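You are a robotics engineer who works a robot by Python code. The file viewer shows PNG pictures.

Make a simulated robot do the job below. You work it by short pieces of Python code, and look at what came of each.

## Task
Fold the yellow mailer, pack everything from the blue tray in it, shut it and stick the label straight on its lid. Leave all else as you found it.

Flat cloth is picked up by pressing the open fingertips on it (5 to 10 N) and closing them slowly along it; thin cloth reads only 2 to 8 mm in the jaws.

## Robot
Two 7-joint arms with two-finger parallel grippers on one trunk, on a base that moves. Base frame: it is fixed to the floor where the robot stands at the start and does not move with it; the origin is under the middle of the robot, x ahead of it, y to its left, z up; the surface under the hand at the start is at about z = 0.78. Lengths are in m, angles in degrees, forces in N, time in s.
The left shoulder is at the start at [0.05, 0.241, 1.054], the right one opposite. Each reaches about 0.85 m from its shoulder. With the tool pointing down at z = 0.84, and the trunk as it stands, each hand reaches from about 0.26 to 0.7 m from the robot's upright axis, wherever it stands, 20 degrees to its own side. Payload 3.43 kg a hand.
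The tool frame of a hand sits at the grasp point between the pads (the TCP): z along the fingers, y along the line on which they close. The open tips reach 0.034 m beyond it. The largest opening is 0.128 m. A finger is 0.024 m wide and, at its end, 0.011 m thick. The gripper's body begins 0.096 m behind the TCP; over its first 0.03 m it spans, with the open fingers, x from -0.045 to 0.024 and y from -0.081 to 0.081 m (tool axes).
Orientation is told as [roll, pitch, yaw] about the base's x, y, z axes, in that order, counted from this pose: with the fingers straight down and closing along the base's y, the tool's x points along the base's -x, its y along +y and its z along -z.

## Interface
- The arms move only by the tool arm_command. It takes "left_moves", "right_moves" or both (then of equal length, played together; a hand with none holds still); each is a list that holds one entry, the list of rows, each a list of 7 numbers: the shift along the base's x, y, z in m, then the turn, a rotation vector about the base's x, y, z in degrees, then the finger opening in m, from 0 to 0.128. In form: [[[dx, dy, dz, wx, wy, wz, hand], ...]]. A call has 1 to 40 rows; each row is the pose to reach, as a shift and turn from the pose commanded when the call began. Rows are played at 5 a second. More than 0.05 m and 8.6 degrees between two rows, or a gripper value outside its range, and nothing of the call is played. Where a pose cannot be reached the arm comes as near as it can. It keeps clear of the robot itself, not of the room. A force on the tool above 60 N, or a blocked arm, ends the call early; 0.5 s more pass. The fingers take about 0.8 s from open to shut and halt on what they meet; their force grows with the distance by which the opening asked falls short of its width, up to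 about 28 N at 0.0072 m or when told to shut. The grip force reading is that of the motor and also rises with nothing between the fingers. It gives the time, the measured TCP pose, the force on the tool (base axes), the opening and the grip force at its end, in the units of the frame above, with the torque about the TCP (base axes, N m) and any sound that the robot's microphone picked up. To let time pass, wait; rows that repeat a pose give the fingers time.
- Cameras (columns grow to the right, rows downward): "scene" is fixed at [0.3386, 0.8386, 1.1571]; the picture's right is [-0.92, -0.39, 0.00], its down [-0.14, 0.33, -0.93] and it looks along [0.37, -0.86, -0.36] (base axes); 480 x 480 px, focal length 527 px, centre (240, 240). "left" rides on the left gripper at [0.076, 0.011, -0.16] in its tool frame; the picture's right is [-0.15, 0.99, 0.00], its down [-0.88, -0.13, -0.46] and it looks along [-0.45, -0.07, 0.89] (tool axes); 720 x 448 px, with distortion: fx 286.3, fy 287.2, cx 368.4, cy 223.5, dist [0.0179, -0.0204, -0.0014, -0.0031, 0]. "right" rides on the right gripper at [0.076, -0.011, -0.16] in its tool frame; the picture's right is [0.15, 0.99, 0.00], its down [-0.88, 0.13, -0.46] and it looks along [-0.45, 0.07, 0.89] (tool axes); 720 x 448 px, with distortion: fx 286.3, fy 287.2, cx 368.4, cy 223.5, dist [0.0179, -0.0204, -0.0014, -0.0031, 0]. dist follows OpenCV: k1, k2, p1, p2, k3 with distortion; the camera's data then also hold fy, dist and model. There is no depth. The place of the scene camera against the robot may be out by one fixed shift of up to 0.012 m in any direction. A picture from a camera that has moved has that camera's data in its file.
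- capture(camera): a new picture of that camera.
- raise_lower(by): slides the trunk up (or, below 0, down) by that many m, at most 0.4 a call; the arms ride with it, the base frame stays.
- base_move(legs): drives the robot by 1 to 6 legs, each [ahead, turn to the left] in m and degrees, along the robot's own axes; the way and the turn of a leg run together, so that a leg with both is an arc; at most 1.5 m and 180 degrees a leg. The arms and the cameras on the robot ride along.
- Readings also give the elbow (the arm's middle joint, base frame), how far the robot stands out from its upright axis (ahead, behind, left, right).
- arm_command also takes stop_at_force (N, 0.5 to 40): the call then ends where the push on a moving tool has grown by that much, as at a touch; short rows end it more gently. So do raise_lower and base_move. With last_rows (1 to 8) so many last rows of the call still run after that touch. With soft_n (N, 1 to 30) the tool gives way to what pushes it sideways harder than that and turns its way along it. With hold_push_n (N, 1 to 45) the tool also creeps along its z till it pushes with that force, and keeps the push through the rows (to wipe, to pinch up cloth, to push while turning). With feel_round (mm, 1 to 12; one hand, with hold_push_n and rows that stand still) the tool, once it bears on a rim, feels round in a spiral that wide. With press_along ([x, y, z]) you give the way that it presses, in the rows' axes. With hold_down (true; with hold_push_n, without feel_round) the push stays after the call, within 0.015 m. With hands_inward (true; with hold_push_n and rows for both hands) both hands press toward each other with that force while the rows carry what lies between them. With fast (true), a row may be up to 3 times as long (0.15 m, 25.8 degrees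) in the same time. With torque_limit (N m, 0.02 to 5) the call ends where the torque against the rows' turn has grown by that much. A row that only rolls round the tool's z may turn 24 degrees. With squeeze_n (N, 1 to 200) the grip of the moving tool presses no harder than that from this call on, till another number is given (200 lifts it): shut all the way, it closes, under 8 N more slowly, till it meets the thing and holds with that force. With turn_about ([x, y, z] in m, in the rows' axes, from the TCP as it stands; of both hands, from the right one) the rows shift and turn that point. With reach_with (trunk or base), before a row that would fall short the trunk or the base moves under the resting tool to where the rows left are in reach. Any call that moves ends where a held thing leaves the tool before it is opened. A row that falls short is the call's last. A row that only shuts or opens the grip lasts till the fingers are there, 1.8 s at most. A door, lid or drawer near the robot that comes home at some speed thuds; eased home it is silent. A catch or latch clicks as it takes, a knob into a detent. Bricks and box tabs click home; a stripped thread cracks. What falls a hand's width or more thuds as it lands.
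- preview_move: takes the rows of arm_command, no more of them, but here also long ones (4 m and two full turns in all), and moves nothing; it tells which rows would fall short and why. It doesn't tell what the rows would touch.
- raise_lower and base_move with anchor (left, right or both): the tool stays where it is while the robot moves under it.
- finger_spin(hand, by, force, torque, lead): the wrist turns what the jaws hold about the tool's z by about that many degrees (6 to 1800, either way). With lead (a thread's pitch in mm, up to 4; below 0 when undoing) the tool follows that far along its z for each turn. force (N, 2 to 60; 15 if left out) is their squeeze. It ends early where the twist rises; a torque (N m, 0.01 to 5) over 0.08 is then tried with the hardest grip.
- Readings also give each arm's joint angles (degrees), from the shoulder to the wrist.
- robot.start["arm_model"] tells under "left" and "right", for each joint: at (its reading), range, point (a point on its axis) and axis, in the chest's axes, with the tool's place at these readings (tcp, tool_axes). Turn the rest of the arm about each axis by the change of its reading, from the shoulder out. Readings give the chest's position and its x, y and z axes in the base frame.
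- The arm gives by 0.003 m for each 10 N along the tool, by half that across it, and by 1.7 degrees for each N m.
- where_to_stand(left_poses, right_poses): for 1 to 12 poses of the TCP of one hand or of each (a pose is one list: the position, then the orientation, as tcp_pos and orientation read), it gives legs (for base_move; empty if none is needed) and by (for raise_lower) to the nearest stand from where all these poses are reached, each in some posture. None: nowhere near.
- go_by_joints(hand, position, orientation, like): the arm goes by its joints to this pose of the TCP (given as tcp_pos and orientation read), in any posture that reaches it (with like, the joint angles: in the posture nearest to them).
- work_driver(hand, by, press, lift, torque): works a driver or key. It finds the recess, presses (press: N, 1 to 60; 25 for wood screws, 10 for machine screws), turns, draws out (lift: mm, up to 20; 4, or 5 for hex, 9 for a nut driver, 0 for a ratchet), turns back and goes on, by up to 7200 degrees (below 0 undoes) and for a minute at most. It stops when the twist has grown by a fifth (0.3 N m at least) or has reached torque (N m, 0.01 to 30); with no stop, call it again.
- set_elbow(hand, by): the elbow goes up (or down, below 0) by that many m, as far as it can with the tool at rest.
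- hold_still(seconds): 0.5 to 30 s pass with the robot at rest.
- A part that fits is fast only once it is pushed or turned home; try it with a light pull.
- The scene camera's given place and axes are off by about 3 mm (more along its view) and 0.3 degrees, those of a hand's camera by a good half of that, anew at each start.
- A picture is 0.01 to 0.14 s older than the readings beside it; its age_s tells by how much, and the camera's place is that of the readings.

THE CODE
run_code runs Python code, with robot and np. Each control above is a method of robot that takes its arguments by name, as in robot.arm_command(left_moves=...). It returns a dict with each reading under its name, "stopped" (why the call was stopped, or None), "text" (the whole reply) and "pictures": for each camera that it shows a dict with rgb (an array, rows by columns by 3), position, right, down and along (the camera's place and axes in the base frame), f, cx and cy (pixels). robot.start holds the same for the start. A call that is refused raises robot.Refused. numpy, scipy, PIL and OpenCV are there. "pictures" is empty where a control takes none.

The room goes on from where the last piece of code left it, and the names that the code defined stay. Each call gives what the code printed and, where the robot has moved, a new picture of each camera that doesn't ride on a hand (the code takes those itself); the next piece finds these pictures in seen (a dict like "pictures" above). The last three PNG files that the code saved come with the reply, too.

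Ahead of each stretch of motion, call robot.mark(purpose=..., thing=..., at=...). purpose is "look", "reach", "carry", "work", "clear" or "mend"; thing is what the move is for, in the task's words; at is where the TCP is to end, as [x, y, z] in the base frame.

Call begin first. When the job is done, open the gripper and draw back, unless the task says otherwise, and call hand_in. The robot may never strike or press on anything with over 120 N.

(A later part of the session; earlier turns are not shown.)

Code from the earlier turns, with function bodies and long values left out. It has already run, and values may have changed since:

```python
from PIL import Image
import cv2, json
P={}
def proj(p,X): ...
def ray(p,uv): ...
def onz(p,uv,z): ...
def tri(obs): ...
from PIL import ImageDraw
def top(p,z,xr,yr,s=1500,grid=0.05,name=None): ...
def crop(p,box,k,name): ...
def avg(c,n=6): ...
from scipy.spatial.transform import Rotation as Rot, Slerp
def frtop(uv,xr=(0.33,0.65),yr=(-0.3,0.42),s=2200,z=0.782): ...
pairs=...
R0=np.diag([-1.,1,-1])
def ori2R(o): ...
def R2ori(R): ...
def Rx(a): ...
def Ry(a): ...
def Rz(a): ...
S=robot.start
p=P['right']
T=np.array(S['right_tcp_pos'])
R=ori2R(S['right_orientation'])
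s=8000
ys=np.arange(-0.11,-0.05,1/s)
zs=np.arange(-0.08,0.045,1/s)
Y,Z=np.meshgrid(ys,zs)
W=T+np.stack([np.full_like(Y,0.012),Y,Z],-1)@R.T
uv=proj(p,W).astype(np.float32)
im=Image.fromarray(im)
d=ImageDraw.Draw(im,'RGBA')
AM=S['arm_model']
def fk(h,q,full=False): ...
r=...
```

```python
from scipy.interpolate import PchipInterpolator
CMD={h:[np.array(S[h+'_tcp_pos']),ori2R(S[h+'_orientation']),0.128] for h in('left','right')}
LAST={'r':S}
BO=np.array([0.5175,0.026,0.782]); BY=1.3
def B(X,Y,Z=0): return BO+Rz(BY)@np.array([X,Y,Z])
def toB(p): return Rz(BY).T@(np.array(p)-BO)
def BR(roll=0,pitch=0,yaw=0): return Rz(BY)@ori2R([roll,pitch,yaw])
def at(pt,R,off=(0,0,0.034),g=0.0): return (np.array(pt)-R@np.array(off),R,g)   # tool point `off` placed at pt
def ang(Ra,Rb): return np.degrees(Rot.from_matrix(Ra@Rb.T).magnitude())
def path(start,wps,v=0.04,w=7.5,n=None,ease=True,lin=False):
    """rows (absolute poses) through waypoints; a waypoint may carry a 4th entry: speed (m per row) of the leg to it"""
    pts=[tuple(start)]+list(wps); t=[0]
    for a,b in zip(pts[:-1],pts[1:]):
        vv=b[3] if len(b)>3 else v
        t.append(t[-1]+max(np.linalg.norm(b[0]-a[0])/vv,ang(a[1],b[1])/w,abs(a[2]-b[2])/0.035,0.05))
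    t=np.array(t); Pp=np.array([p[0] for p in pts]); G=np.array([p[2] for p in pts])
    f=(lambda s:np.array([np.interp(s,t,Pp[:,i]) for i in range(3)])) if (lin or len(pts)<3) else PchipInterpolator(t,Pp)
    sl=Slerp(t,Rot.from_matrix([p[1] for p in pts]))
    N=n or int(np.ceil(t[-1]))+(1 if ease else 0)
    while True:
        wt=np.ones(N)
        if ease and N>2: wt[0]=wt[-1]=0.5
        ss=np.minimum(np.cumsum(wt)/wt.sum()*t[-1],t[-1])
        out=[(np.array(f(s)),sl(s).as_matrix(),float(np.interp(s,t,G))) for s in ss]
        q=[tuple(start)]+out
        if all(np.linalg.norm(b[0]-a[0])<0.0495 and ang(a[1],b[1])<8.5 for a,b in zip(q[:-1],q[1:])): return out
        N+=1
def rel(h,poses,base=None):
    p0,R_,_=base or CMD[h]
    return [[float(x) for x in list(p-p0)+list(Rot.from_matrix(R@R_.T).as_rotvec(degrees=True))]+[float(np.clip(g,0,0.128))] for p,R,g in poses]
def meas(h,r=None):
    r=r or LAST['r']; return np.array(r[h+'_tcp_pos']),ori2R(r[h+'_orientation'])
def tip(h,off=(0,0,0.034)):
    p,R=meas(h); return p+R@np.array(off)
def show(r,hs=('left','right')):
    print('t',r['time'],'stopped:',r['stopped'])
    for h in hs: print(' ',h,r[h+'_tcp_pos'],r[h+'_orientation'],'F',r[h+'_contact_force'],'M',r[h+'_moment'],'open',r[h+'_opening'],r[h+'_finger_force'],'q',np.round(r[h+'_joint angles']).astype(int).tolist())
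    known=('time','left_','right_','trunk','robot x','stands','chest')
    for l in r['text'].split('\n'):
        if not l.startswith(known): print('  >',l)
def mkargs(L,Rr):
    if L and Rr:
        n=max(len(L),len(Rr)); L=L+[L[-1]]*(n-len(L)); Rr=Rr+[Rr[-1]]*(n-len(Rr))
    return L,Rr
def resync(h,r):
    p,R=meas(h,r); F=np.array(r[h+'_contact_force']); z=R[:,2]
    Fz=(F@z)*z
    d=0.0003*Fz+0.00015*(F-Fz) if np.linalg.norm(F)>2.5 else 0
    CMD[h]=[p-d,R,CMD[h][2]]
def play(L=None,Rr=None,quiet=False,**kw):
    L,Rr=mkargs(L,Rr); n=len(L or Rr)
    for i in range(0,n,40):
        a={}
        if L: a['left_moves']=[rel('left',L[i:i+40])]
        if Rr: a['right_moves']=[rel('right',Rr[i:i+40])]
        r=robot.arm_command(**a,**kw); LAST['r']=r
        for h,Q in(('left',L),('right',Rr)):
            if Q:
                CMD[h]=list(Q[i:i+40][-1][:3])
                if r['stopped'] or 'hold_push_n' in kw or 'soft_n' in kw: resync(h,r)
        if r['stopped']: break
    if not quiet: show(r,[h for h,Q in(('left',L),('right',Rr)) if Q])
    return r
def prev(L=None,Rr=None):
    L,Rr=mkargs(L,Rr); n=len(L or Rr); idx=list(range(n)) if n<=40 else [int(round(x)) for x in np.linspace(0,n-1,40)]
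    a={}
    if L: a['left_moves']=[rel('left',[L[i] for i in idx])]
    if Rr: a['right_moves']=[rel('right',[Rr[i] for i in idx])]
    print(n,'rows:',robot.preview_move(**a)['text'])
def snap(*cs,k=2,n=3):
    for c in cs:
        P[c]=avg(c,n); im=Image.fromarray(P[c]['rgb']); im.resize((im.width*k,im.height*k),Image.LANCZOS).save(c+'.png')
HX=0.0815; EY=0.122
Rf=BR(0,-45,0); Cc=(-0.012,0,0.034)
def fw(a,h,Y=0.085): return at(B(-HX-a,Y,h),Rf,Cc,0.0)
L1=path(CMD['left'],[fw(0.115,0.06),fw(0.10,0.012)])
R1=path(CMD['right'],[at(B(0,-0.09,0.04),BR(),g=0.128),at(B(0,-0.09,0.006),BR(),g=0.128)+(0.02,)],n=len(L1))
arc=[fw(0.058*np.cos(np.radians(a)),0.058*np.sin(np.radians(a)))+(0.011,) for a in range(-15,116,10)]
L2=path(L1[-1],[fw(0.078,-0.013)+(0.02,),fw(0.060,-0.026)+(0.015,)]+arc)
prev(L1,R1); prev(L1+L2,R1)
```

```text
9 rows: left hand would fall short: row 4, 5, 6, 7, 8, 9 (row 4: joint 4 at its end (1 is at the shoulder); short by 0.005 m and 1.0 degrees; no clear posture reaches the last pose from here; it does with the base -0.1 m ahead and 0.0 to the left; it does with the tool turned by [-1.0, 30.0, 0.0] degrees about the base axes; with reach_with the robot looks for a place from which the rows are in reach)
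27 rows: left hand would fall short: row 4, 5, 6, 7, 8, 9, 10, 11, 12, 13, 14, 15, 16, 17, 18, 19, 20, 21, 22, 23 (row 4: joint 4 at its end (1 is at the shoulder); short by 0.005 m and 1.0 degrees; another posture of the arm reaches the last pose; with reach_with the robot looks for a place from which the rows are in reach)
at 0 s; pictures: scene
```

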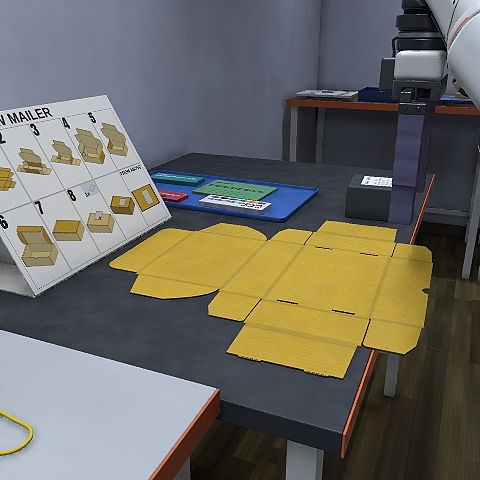

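```python
from scipy.optimize import least_squares
for q4 in (2,20,40,60,90,120,144):
    q=list(AM['left']['at']); q[3]=q4; pos,Rt,pts,axs=fk('left',q,True); print(q4,np.linalg.norm(pts[5]-pts[1]).round(3),end='; ')
print()
def ik(h,p,R,chest,q0=None,head=0,wq=0.0005):
    rg=np.array(AM[h]['range']); q0=np.clip(np.array(q0 if q0 is not None else LAST['r'][h+'_joint angles'],float),rg[:,0]+0.5,rg[:,1]-0.5)
    pc=Rz(head).T@(p-np.array(chest)); Rc=Rz(head).T@R
    def res(q):
        a,b=fk(h,q); pen=np.maximum(0,8-np.minimum(q-rg[:,0],rg[:,1]-q))
        return np.r_[(a-pc)*10,Rot.from_matrix(b@Rc.T).as_rotvec()*2,(q-q0)*wq*0.1,pen*0.001]
    s=least_squares(res,q0,bounds=(rg[:,0],rg[:,1]),max_nfev=60); e=res(s.x)
    return s.x,np.linalg.norm(e[:3])/10,np.degrees(np.linalg.norm(e[3:6])/2)
def chk(h,poses,dz=0,dx=0,dy=0):
    ch=np.array(LAST['r']['chest position'])+[dx,dy,dz]; q=None
    for p in poses:
        q,ep,er=ik(h,p[0],p[1],ch,q,LAST['r']['robot x, y, heading'][2]); print('   ',p[0].round(3),R2ori(p[1]).round(0),q.round(0).astype(int),'err %.3f %.1f'%(ep,er), 'elbow',(fk(h,q,True)[2][3]+ch).round(2))
for dz in (0,0.1):
    print(dz)
    Rf=BR(0,-38,0)
    chk('left',[fw(0.10,0.04,0.05),fw(0.09,0.0,0.05),fw(0.06,-0.03,0.05),fw(0,0.058,0.05),at(B(-0.1,0.18,0.03),BR()),at(B(0.12,0.145,0.0),BR(-3)),at(B(0.12,0.122,0.045),BR()),at(B(0,0.29,0),BR())],dz)
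```

```text
2 0.611; 20 0.608; 40 0.587; 60 0.548; 90 0.46; 120 0.34; 144 0.227; 
0
    [0.305 0.071 0.841] [  0. -38.   1.] [  97   10 -100  144 -118  108  -46] err 0.009 3.0 elbow [0.36 0.27 1.09]
    [0.315 0.071 0.801] [  0. -38.   1.] [  89   13 -108  144 -132  107  -48] err 0.003 1.0 elbow [0.36 0.29 1.04]
    [0.345 0.072 0.771] [  0. -38.   1.] [  88   17 -114  140 -140   99  -52] err 0.000 0.0 elbow [0.35 0.32 1.04]
    [0.405 0.073 0.859] [  0. -38.   1.] [  99   25 -100  135 -124   94  -68] err 0.000 0.0 elbow [0.34 0.36 1.1 ]
    [0.413 0.204 0.846] [0. 0. 1.] [  93   50  -89  114  -86   93 -115] err 0.000 0.0 elbow [0.27 0.46 1.07]
    [0.634 0.175 0.816] [-3.  0.  1.] [  90   14  -90   40  -88   89 -153] err 0.000 0.0 elbow [0.36 0.3  1.05]
    [0.635 0.151 0.861] [0. 0. 1.] [  94    8  -90   35  -88   94 -152] err 0.000 0.0 elbow [0.36 0.27 1.08]
    [0.511 0.316 0.816] [0. 0. 1.] [  91   52  -92   88  -89   89 -143] err 0.000 0.0 elbow [0.26 0.47 1.06]
0.1
    [0.305 0.071 0.841] [  0. -38.   1.] [  79   13 -118  141 -148  107  -47] err 0.000 0.0 elbow [0.35 0.29 1.09]
    [0.315 0.071 0.801] [  0. -38.   1.] [  77   13 -123  136 -154  102  -48] err 0.000 0.0 elbow [0.35 0.3  1.07]
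    [0.345 0.072 0.771] [  0. -38.   1.] [  78   14 -127  129 -156   93  -48] err 0.000 0.0 elbow [0.35 0.3  1.08]
    [0.405 0.073 0.859] [  0. -38.   1.] [  89   22 -114  131 -142   89  -62] err 0.000 0.0 elbow [0.34 0.34 1.14]
    [0.413 0.204 0.846] [0. 0. 1.] [  87   49 -100  112  -97   79 -114] err 0.000 0.0 elbow [0.27 0.46 1.14]
    [0.634 0.175 0.816] [-3.  0.  1.] [  81   11  -93   34  -88   79 -157] err 0.000 0.0 elbow [0.35 0.28 1.1 ]
    [0.635 0.151 0.861] [0. 0. 1.] [  86    8  -94   34  -89   84 -152] err 0.000 0.0 elbow [0.36 0.26 1.13]
    [0.511 0.316 0.816] [0. 0. 1.] [  82   50  -97   85  -94   77 -144] err 0.000 0.0 elbow [0.26 0.47 1.12]
at 0 s; pictures: none, as the robot has not moved
```

```python
robot.mark(purpose="reach",thing="yellow mailer, front wall",at=[0.335,0.086,0.81])
r=robot.raise_lower(by=0.1); LAST['r']=r; show(r)
for h in CMD: CMD[h]=[*meas(h),0.128]
print(r['chest position'])
Rf=BR(0,-38,0)
def fw(a,h,Y=0.06): return at(B(-HX-a,Y,h),Rf,Cc,0.0)
L1=path(CMD['left'],[fw(0.10,0.06),fw(0.093,0.005)+(0.03,)])
R1=path(CMD['right'],[at(B(0,-0.09,0.05),BR(),g=0.128),at(B(0,-0.09,0.006),BR(),g=0.128)+(0.025,)],n=len(L1))
arc=[fw(0.058*np.cos(np.radians(a)),0.058*np.sin(np.radians(a)))+(0.011,) for a in range(-20,121,10)]
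L2=path(L1[-1],[fw(0.080,-0.015)+(0.02,),fw(0.066,-0.028)+(0.015,)]+arc)
prev(L1,R1); prev(L1+L2,R1)
snap('left','right')
```

```text
t 1.8 stopped: None
  left [0.3955, 0.1959, 1.1053] [-0.1, 0.0, 0.1] F [-0.8, -0.9, 0.1] M [-0.01, 0.0, -0.03] open 0.128 0.0 q [102, 43, -68, 107, -72, 115, -111]
  right [0.4271, -0.1088, 1.0888] [0.1, 0.0, -0.1] F [0.1, 0.2, -0.2] M [-0.02, -0.01, -0.02] open 0.1279 0.0 q [97, 26, -67, 97, -80, 115, -106]
[0.0001, 0.0001, 1.1508]
11 rows: left hand would fall short: row 6, 7, 8, 9, 10, 11 (row 6: joint 4 at its end (1 is at the shoulder); short by 0.021 m and 3.0 degrees; no clear posture reaches the last pose from here; it does with the base -0.1 m ahead and 0.0 to the left; it does with the tool turned by [-9.0, 10.0, -7.0] degrees about the base axes; with reach_with the robot looks for a place from which the rows are in reach)
29 rows: left hand would fall short: row 6, 7, 8, 9, 10, 11, 12, 13 (row 6: joint 4 at its end (1 is at the shoulder); short by 0.021 m and 3.0 degrees; another posture of the arm reaches the last pose; with reach_with the robot looks for a place from which the rows are in reach)
at 2 s; pictures: scene, left.png, right.png
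```

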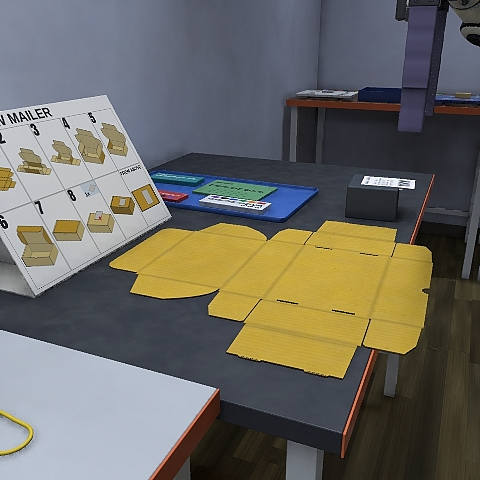

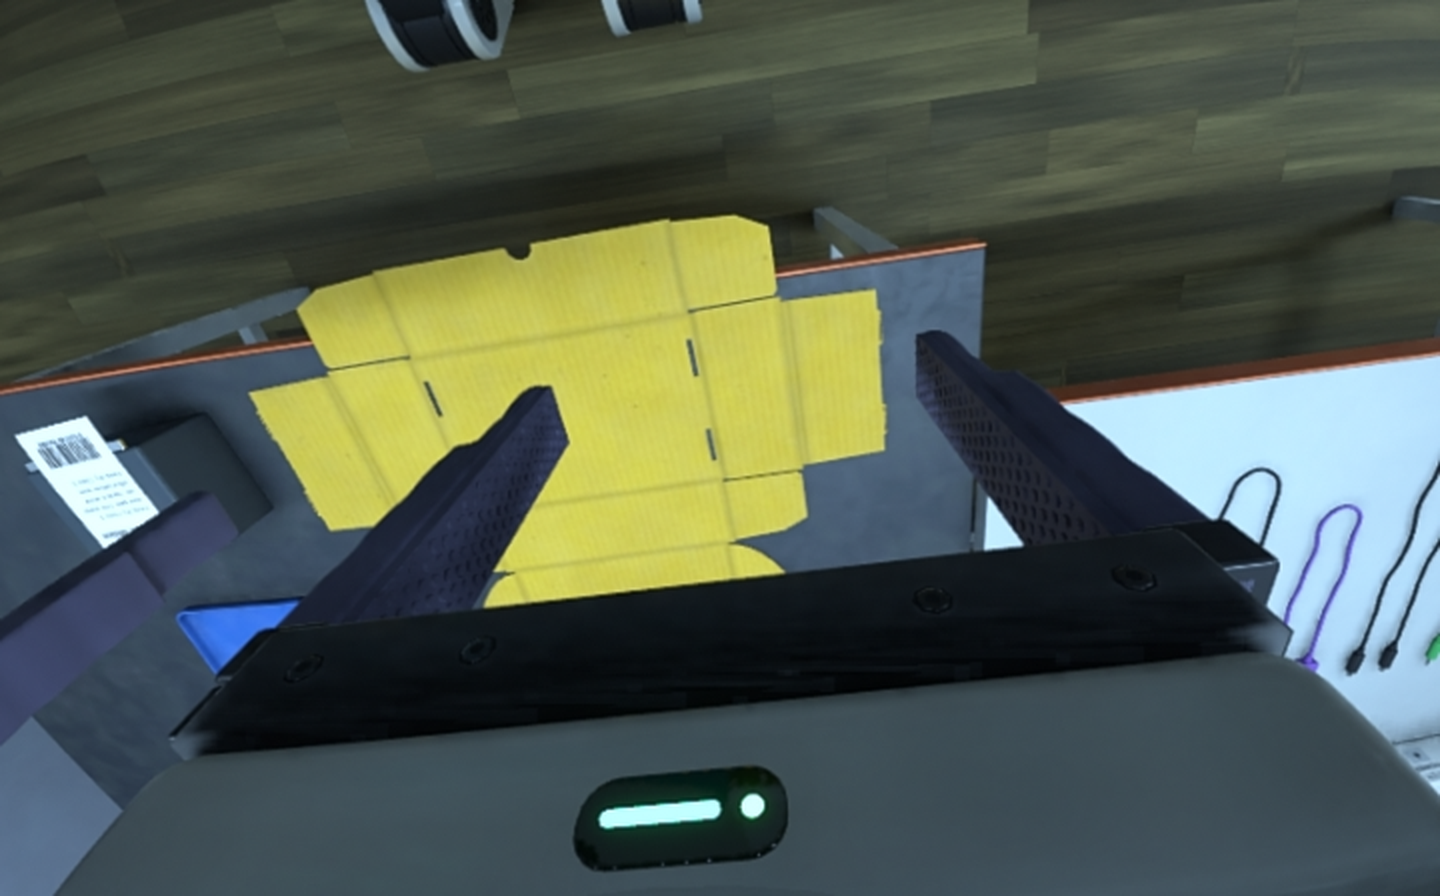

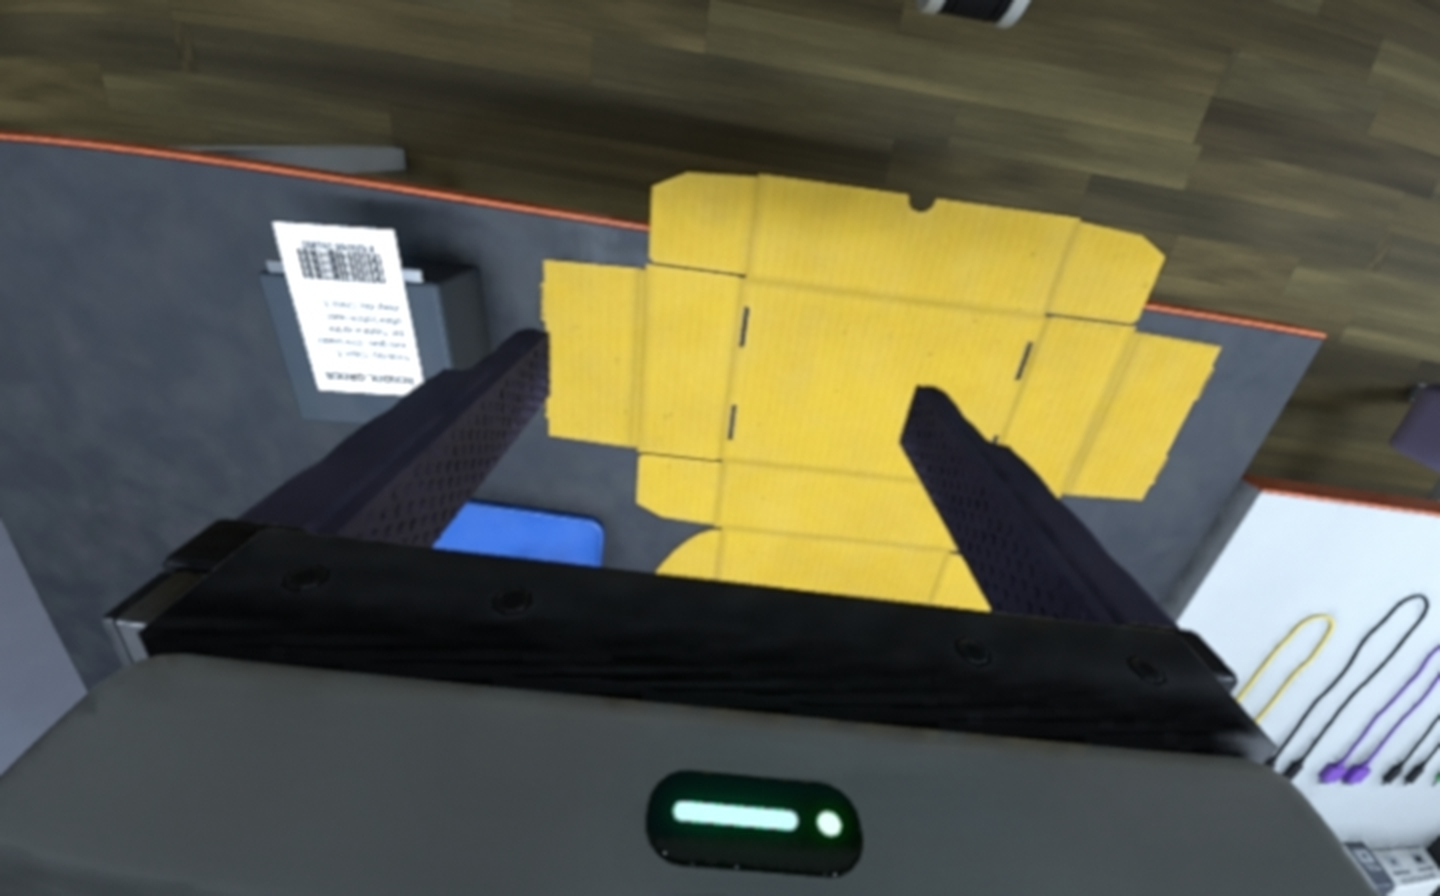

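```python
P1=dict(P)
def fw(a,h,t,Y=0.06): return at(B(-HX-a,Y,h),BR(0,-t,0),Cc,0.0)
for t0,Y in((22,0.06),(26,0.06),(30,0.06),(30,0.04)):
    L1=path(CMD['left'],[fw(0.095,0.06,t0-6,Y),fw(0.089,0.005,t0,Y)+(0.03,)])
    R1=path(CMD['right'],[at(B(0,-0.09,0.05),BR(),g=0.128),at(B(0,-0.09,0.006),BR(),g=0.128)+(0.025,)],n=len(L1))
    arc=[fw(0.055*np.cos(np.radians(a)),0.055*np.sin(np.radians(a)),36,Y)+(0.011,) for a in range(-20,121,10)]
    L2=path(L1[-1],[fw(0.078,-0.018,t0+3,Y)+(0.02,),fw(0.064,-0.032,34,Y)+(0.015,)]+arc)
    print(t0,Y); prev(L1+L2,R1)
top(P['left'],0.782,(0.33,0.73),(-0.3,0.42),2200,name='a.png')
top(P['right'],0.782,(0.33,0.73),(-0.3,0.42),2200,name='b.png')
```

```text
22 0.06
28 rows: every row is in reach
26 0.06
28 rows: every row is in reach
30 0.06
28 rows: every row is in reach
30 0.04
29 rows: every row is in reach
at 2 s; pictures: scene, a.png, b.png
```

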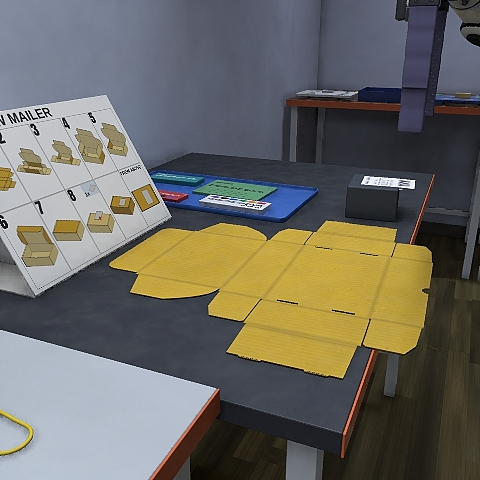

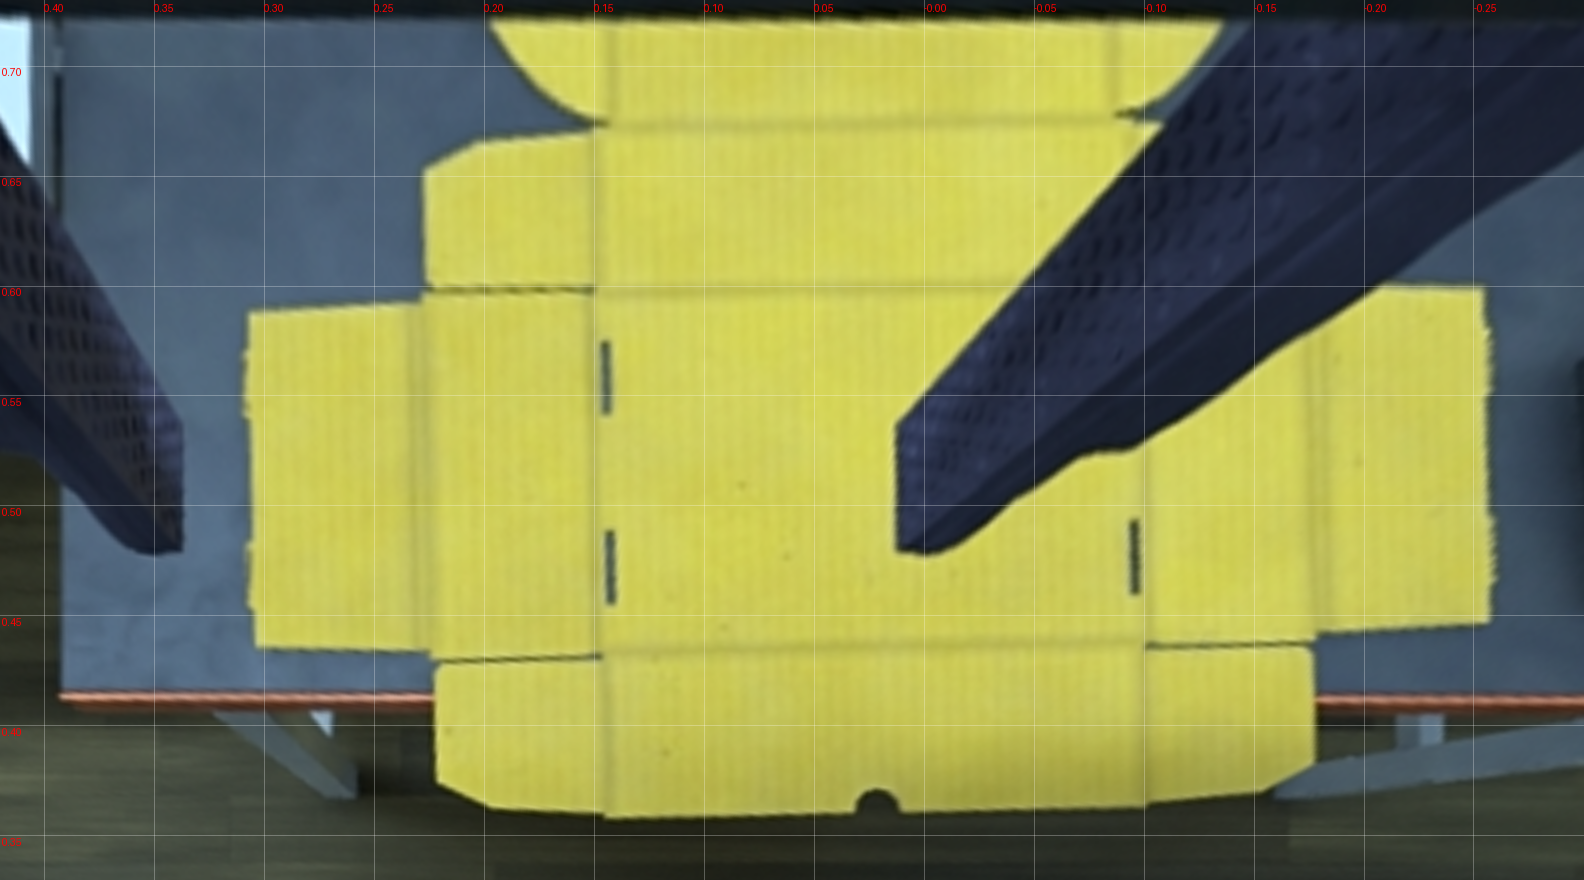

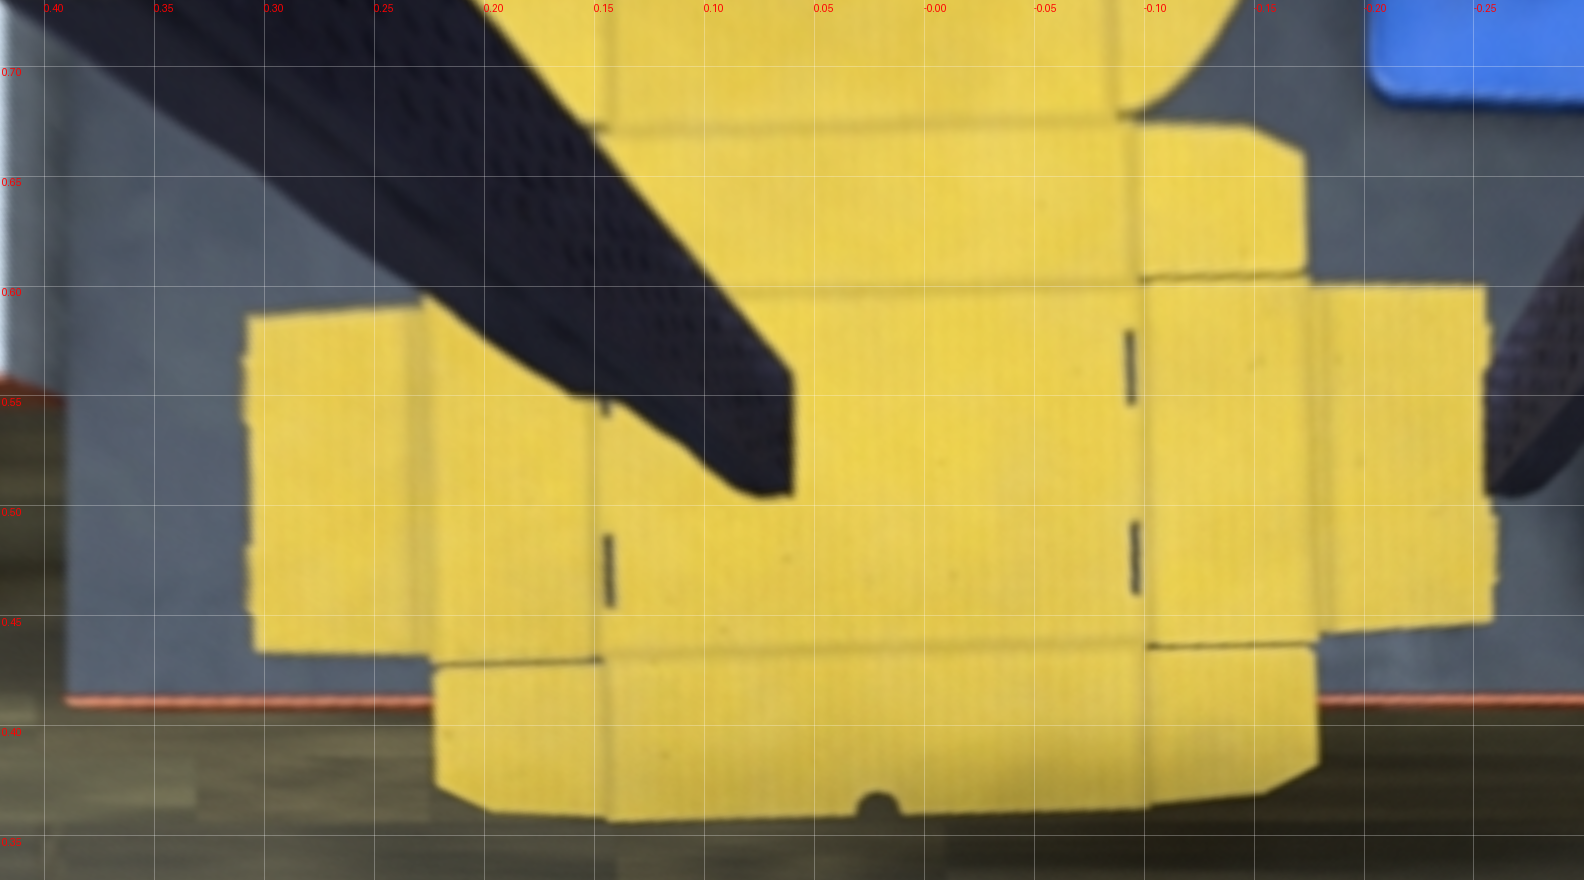

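```python
BO=np.array([0.517,0.0252,0.782])
L1=path(CMD['left'],[fw(0.097,0.06,24),fw(0.091,0.005,30)+(0.03,)])
R1=path(CMD['right'],[at(B(0,-0.09,0.05),BR(),g=0.128),at(B(0,-0.09,0.005),BR(),g=0.128)+(0.025,)],n=len(L1))
robot.mark(purpose="reach",thing="yellow mailer, front wall and base",at=L1[-1][0].round(3).tolist())
r=play(L1,R1)
robot.mark(purpose="work",thing="hold the yellow mailer's base down",at=(R1[-1][0]-[0,0,0.005]).round(3).tolist())
r=play(None,[tuple(CMD['right'])]*4,hold_push_n=16,hold_down=True)
print(tip('right'))
snap('left','right')
```

```text
t 4.2 stopped: None
  left [0.3138, 0.079, 0.8096] [0.2, -30.3, 1.3] F [-0.5, 0.0, 1.2] M [-0.01, 0.0, 0.01] open 0.0 19.3 q [82, 18, -119, 137, -144, 94, -52]
  right [0.5184, -0.0657, 0.8206] [-0.2, 0.1, 1.4] F [0.8, -0.5, 0.0] M [-0.02, -0.01, 0.02] open 0.1279 0.1 q [81, 16, -93, 75, -97, 82, -122]
  > left joints allow a turn about the tool's z of: [150.0, -250.0]
  > right joints allow a turn about the tool's z of: [300.0, -50.0]
t 5.5 stopped: None
  right [0.5189, -0.0654, 0.8172] [0.0, 0.0, 1.6] F [-3.4, -3.2, 16.3] M [0.04, 0.11, 0.04] open 0.1276 0.1 q [80, 16, -93, 74, -98, 82, -123]
  > right joints allow a turn about the tool's z of: [300.0, -50.0]
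[ 0.5189 -0.0654  0.7832]
at 5 s; pictures: scene, left.png, right.png
```

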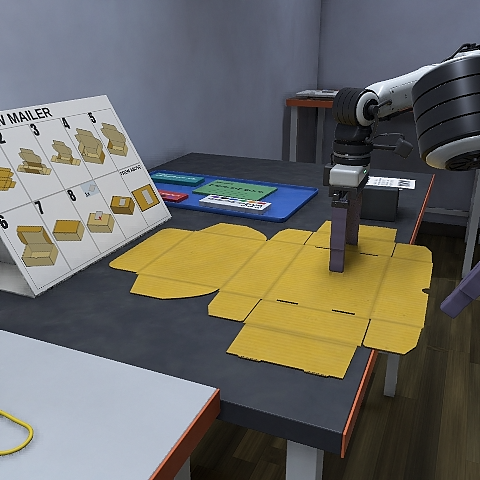

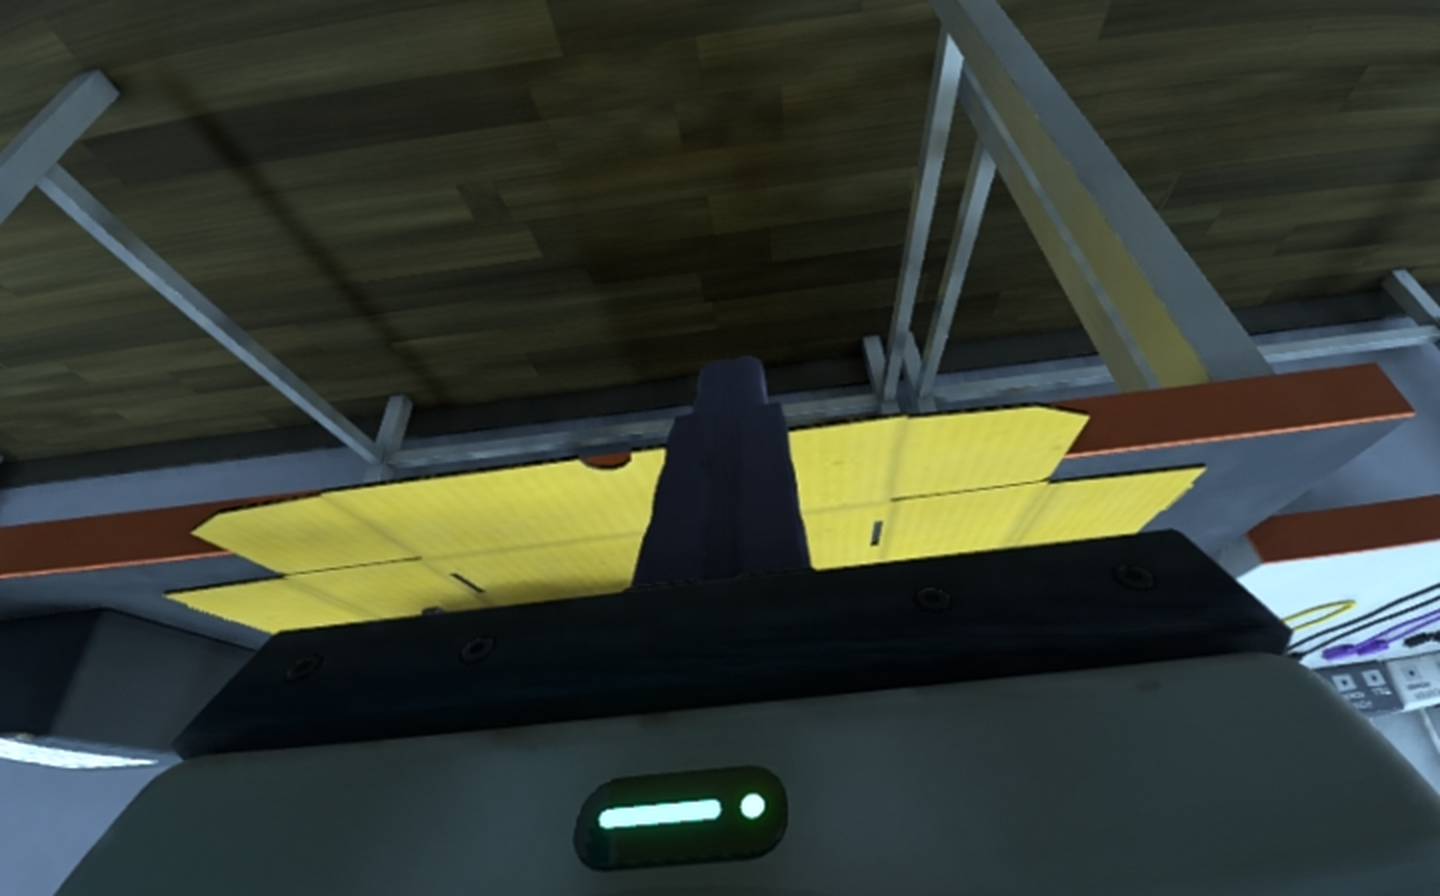

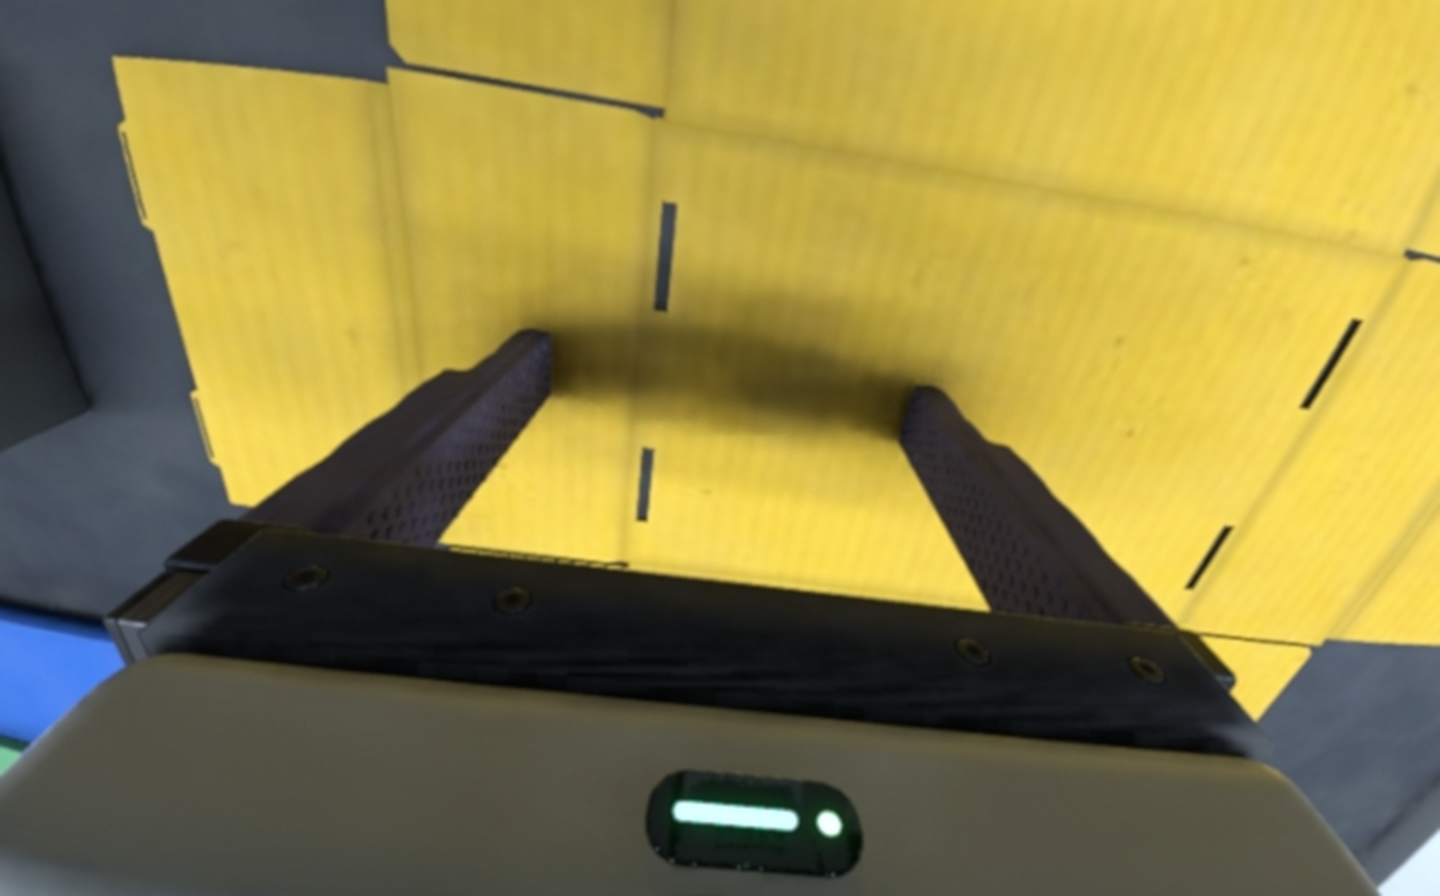

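```python
def cs(a): return np.array([np.cos(np.radians(a)),np.sin(np.radians(a))])
arc=[]
for al in (0,12,24,36,48):
    s_=0.044-0.022*al/54; c=0.076*cs(al)-s_*cs(54); arc.append(fw(c[0],c[1],36)+(0.013,))
arc+=[fw(*(0.056*cs(a)),36)+(0.013,) for a in range(60,121,12)]
L2=path(CMD['left'],[fw(0.075,-0.019,33)+(0.02,),fw(0.057,-0.040,36)+(0.015,)]+arc)
prev(L2)
robot.mark(purpose="work",thing="fold the yellow mailer's front wall up",at=L2[-1][0].round(3).tolist())
r=play(L2+[L2[-1]]*2); show(r,['right'])
snap('left','right')
```

```text
17 rows: every row is in reach
t 9.3 stopped: None
  left [0.4296, 0.0814, 0.8532] [0.2, -36.1, 1.1] F [-2.6, -0.5, 1.9] M [0.01, -0.02, -0.01] open 0.0 19.5 q [91, 25, -115, 126, -139, 82, -67]
  > left joints allow a turn about the tool's z of: [140.0, -270.0]
t 9.3 stopped: None
  right [0.5203, -0.0645, 0.8166] [0.0, -0.3, 0.9] F [0.7, 0.1, 16.2] M [-0.06, 0.03, -0.33] open 0.1276 0.0 q [80, 16, -93, 74, -98, 81, -122]
  > left joints allow a turn about the tool's z of: [140.0, -270.0]
at 9 s; pictures: scene, left.png, right.png
```

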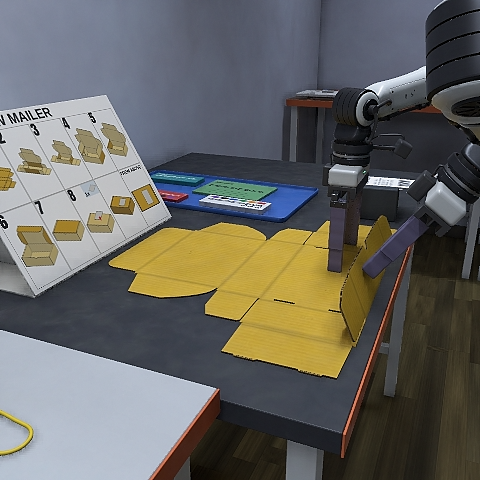

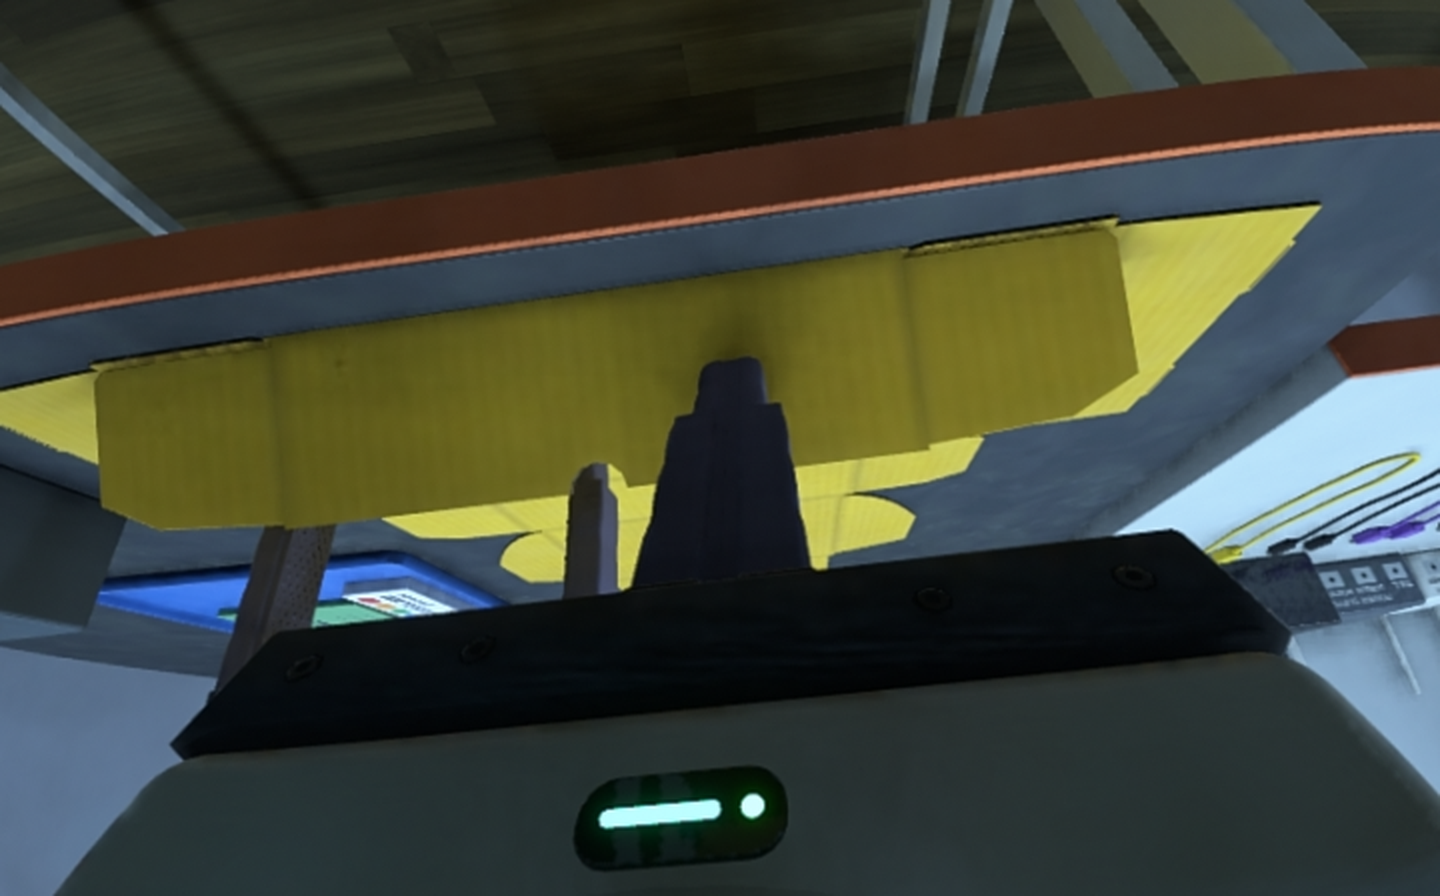

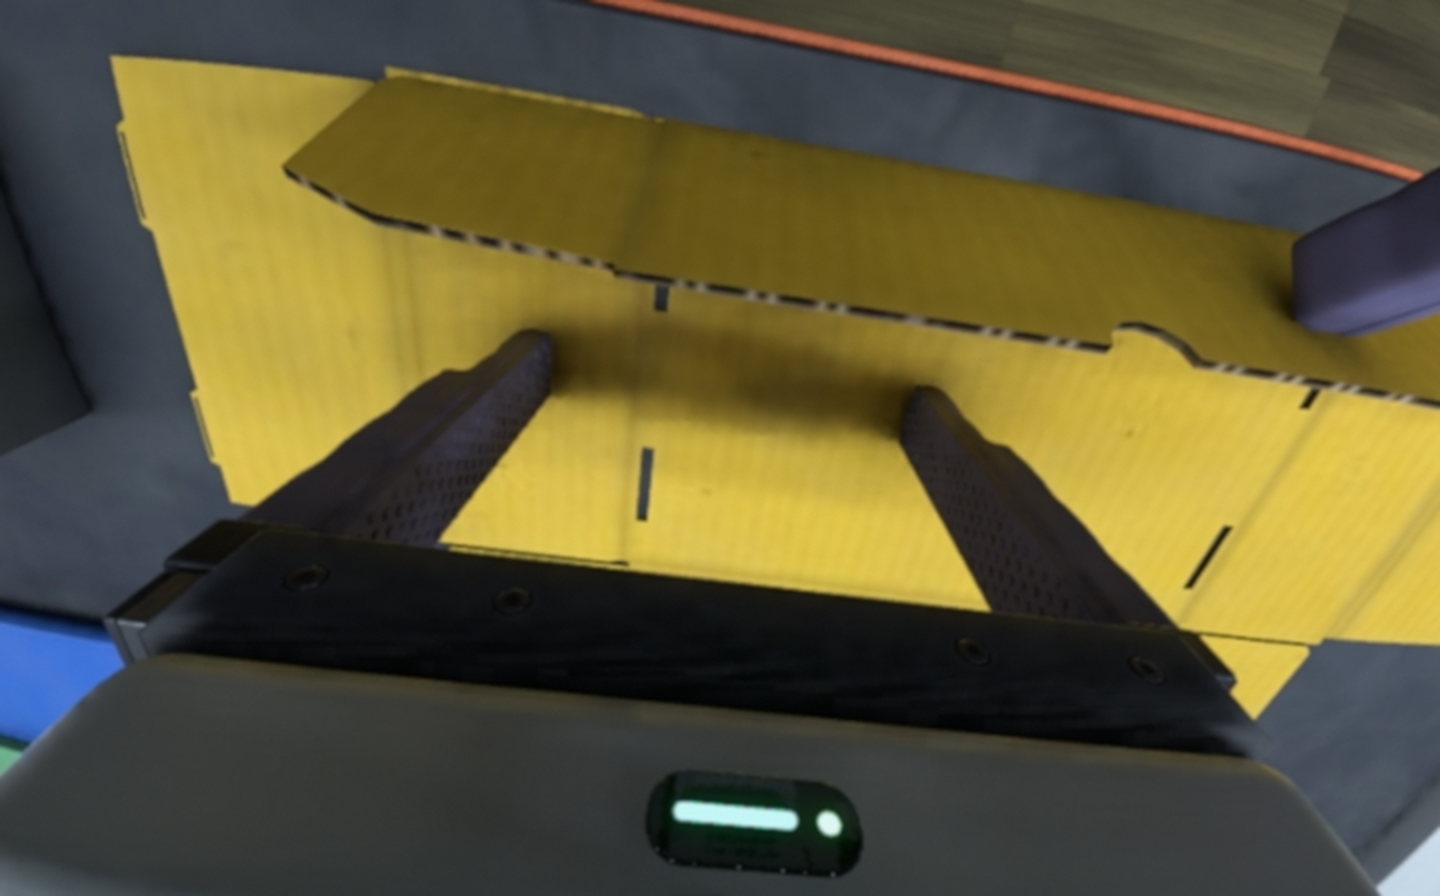

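```python
# wire model of the blank in box coordinates (mid-surface), angles in degrees
DIM=dict(hx=0.0815,hy=0.1245,ey=0.1225,H=0.0755,ear=0.077,Ho=0.0775,st=0.007,Hi=0.0725,ix=0.077,lid=0.159,ly=0.1145,fl=0.067,tk=0.071)
ST=dict(f=120,b=0,l=0,t=0,fL=0,fR=0,bL=0,bR=0,oL=0,oR=0,sL=0,sR=0,iL=0,iR=0,lL=0,lR=0)
def T4(R=np.eye(3),t=(0,0,0)):
    M=np.eye(4);M[:3,:3]=R;M[:3,3]=t;return M
def model(st,bo=None,by=None):
    D=DIM; W=T4(Rz(BY if by is None else by),BO if bo is None else bo); out={}
    def put(n,M,pts): out[n]=(np.c_[np.array(pts),np.zeros(len(pts)),np.ones(len(pts))]@M.T)[:,:3]
    put('base',W,[(-D['hx'],-D['hy']),(-D['hx'],D['hy']),(D['hx'],D['hy']),(D['hx'],-D['hy'])])
    for n,sx in(('f',-1),('b',1)):
        M=W@T4(Ry(-sx*st[n]),(sx*D['hx'],0,0))
        put(n,M,[(0,-D['ey']),(0,D['ey']),(sx*D['H'],D['ey']),(sx*D['H'],-D['ey'])])
        for e,sy in(('L',1),('R',-1)):
            put(n+e,M@T4(Rx(sy*st[n+e]),(0,sy*D['ey'],0)),[(sx*0.003,0),(sx*0.003,sy*D['ear']),(sx*0.059,sy*D['ear']),(sx*0.071,sy*0.053),(sx*0.073,0)])
        if n=='b':
            Ml=M@T4(Ry(-st['l']),(D['H'],0,0)); put('l',Ml,[(0,-D['ly']),(0,D['ly']),(D['lid'],D['ly']),(D['lid'],-D['ly'])])
            put('t',Ml@T4(Ry(-st['t']),(D['lid'],0,0)),[(0,-0.113),(0,0.113),(0.055,0.111),(D['tk'],0.097),(D['tk'],-0.097),(0.055,-0.111)])
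            for e,sy in(('L',1),('R',-1)):
                put('l'+e,Ml@T4(Rx(sy*st['l'+e]),(0,sy*D['ly'],0)),[(0.002,0),(0.007,sy*0.02),(0.03,sy*0.046),(0.07,sy*D['fl']),(0.128,sy*D['fl']),(0.154,0)])
    for e,sy in(('L',1),('R',-1)):
        M=W@T4(Rx(sy*st['o'+e]),(0,sy*D['hy'],0)); put('o'+e,M,[(-D['hx'],0),(D['hx'],0),(D['hx'],sy*D['Ho']),(-D['hx'],sy*D['Ho'])])
        M=M@T4(Rx(sy*st['s'+e]),(0,sy*D['Ho'],0))@T4(Rx(sy*st['i'+e]),(0,sy*D['st'],0))
        put('i'+e,M,[(-0.0785,0),(0.0785,0),(0.076,sy*D['Hi']),(-0.076,sy*D['Hi'])])
        for sx in(-1,1): put(f'slot{e}{sx}',W,[(sx*0.027,sy*0.1195),(sx*0.060,sy*0.1195)])
    return out
def over(c,st=None,k=2,box=None,name=None,p=None,only=None,extra=()):
    p=p or P[c]; im=Image.fromarray(p['rgb']); box=box or (0,0,im.width,im.height); im=im.crop(box); im=im.resize((int(im.width*k),int(im.height*k)),Image.LANCZOS); d=ImageDraw.Draw(im)
    for n,Q in list(model(st or ST).items())+[('x',np.array(e)) for e in extra]:
        if only is not None and n not in only and n!='x': continue
        for a,b in zip(Q,np.roll(Q,1,0)):
            X=a+(b-a)*np.linspace(0,1,12)[:,None]; dd=X-p['position']; ok=(dd@p['along'])/np.linalg.norm(dd,axis=1)>0.5
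            uv=(proj(p,X[ok])+0.5-box[:2])*k
            if len(uv)>1: d.line([tuple(u) for u in uv],fill=(255,0,0) if n!='x' else (0,255,255))
    im.save(name or c+'.png')
P['scene']=avg('scene',3); Pf=dict(P)
L3=path(CMD['left'],[fw(0.0,0.056,33,0.07)+(0.02,),fw(0.035,0.05,26,0.10)+(0.025,)])
robot.mark(purpose="reach",thing="yellow mailer, left front ear",at=L3[-1][0].round(3).tolist())
r=play(L3)
snap('left','right','scene')
over('right',p=Pf['right'],name='a.png')
ST['f']=90; over('right'); over('left')
```

```text
t 11.3 stopped: None
  left [0.3732, 0.1213, 0.8585] [0.0, -26.1, 1.3] F [0.0, -0.4, 0.1] M [0.0, -0.01, 0.03] open 0.0 19.4 q [94, 34, -113, 136, -129, 81, -70]
  > left joints allow a turn about the tool's z of: [130.0, -280.0]
at 11 s; pictures: scene, a.png, right.png, left.png
```

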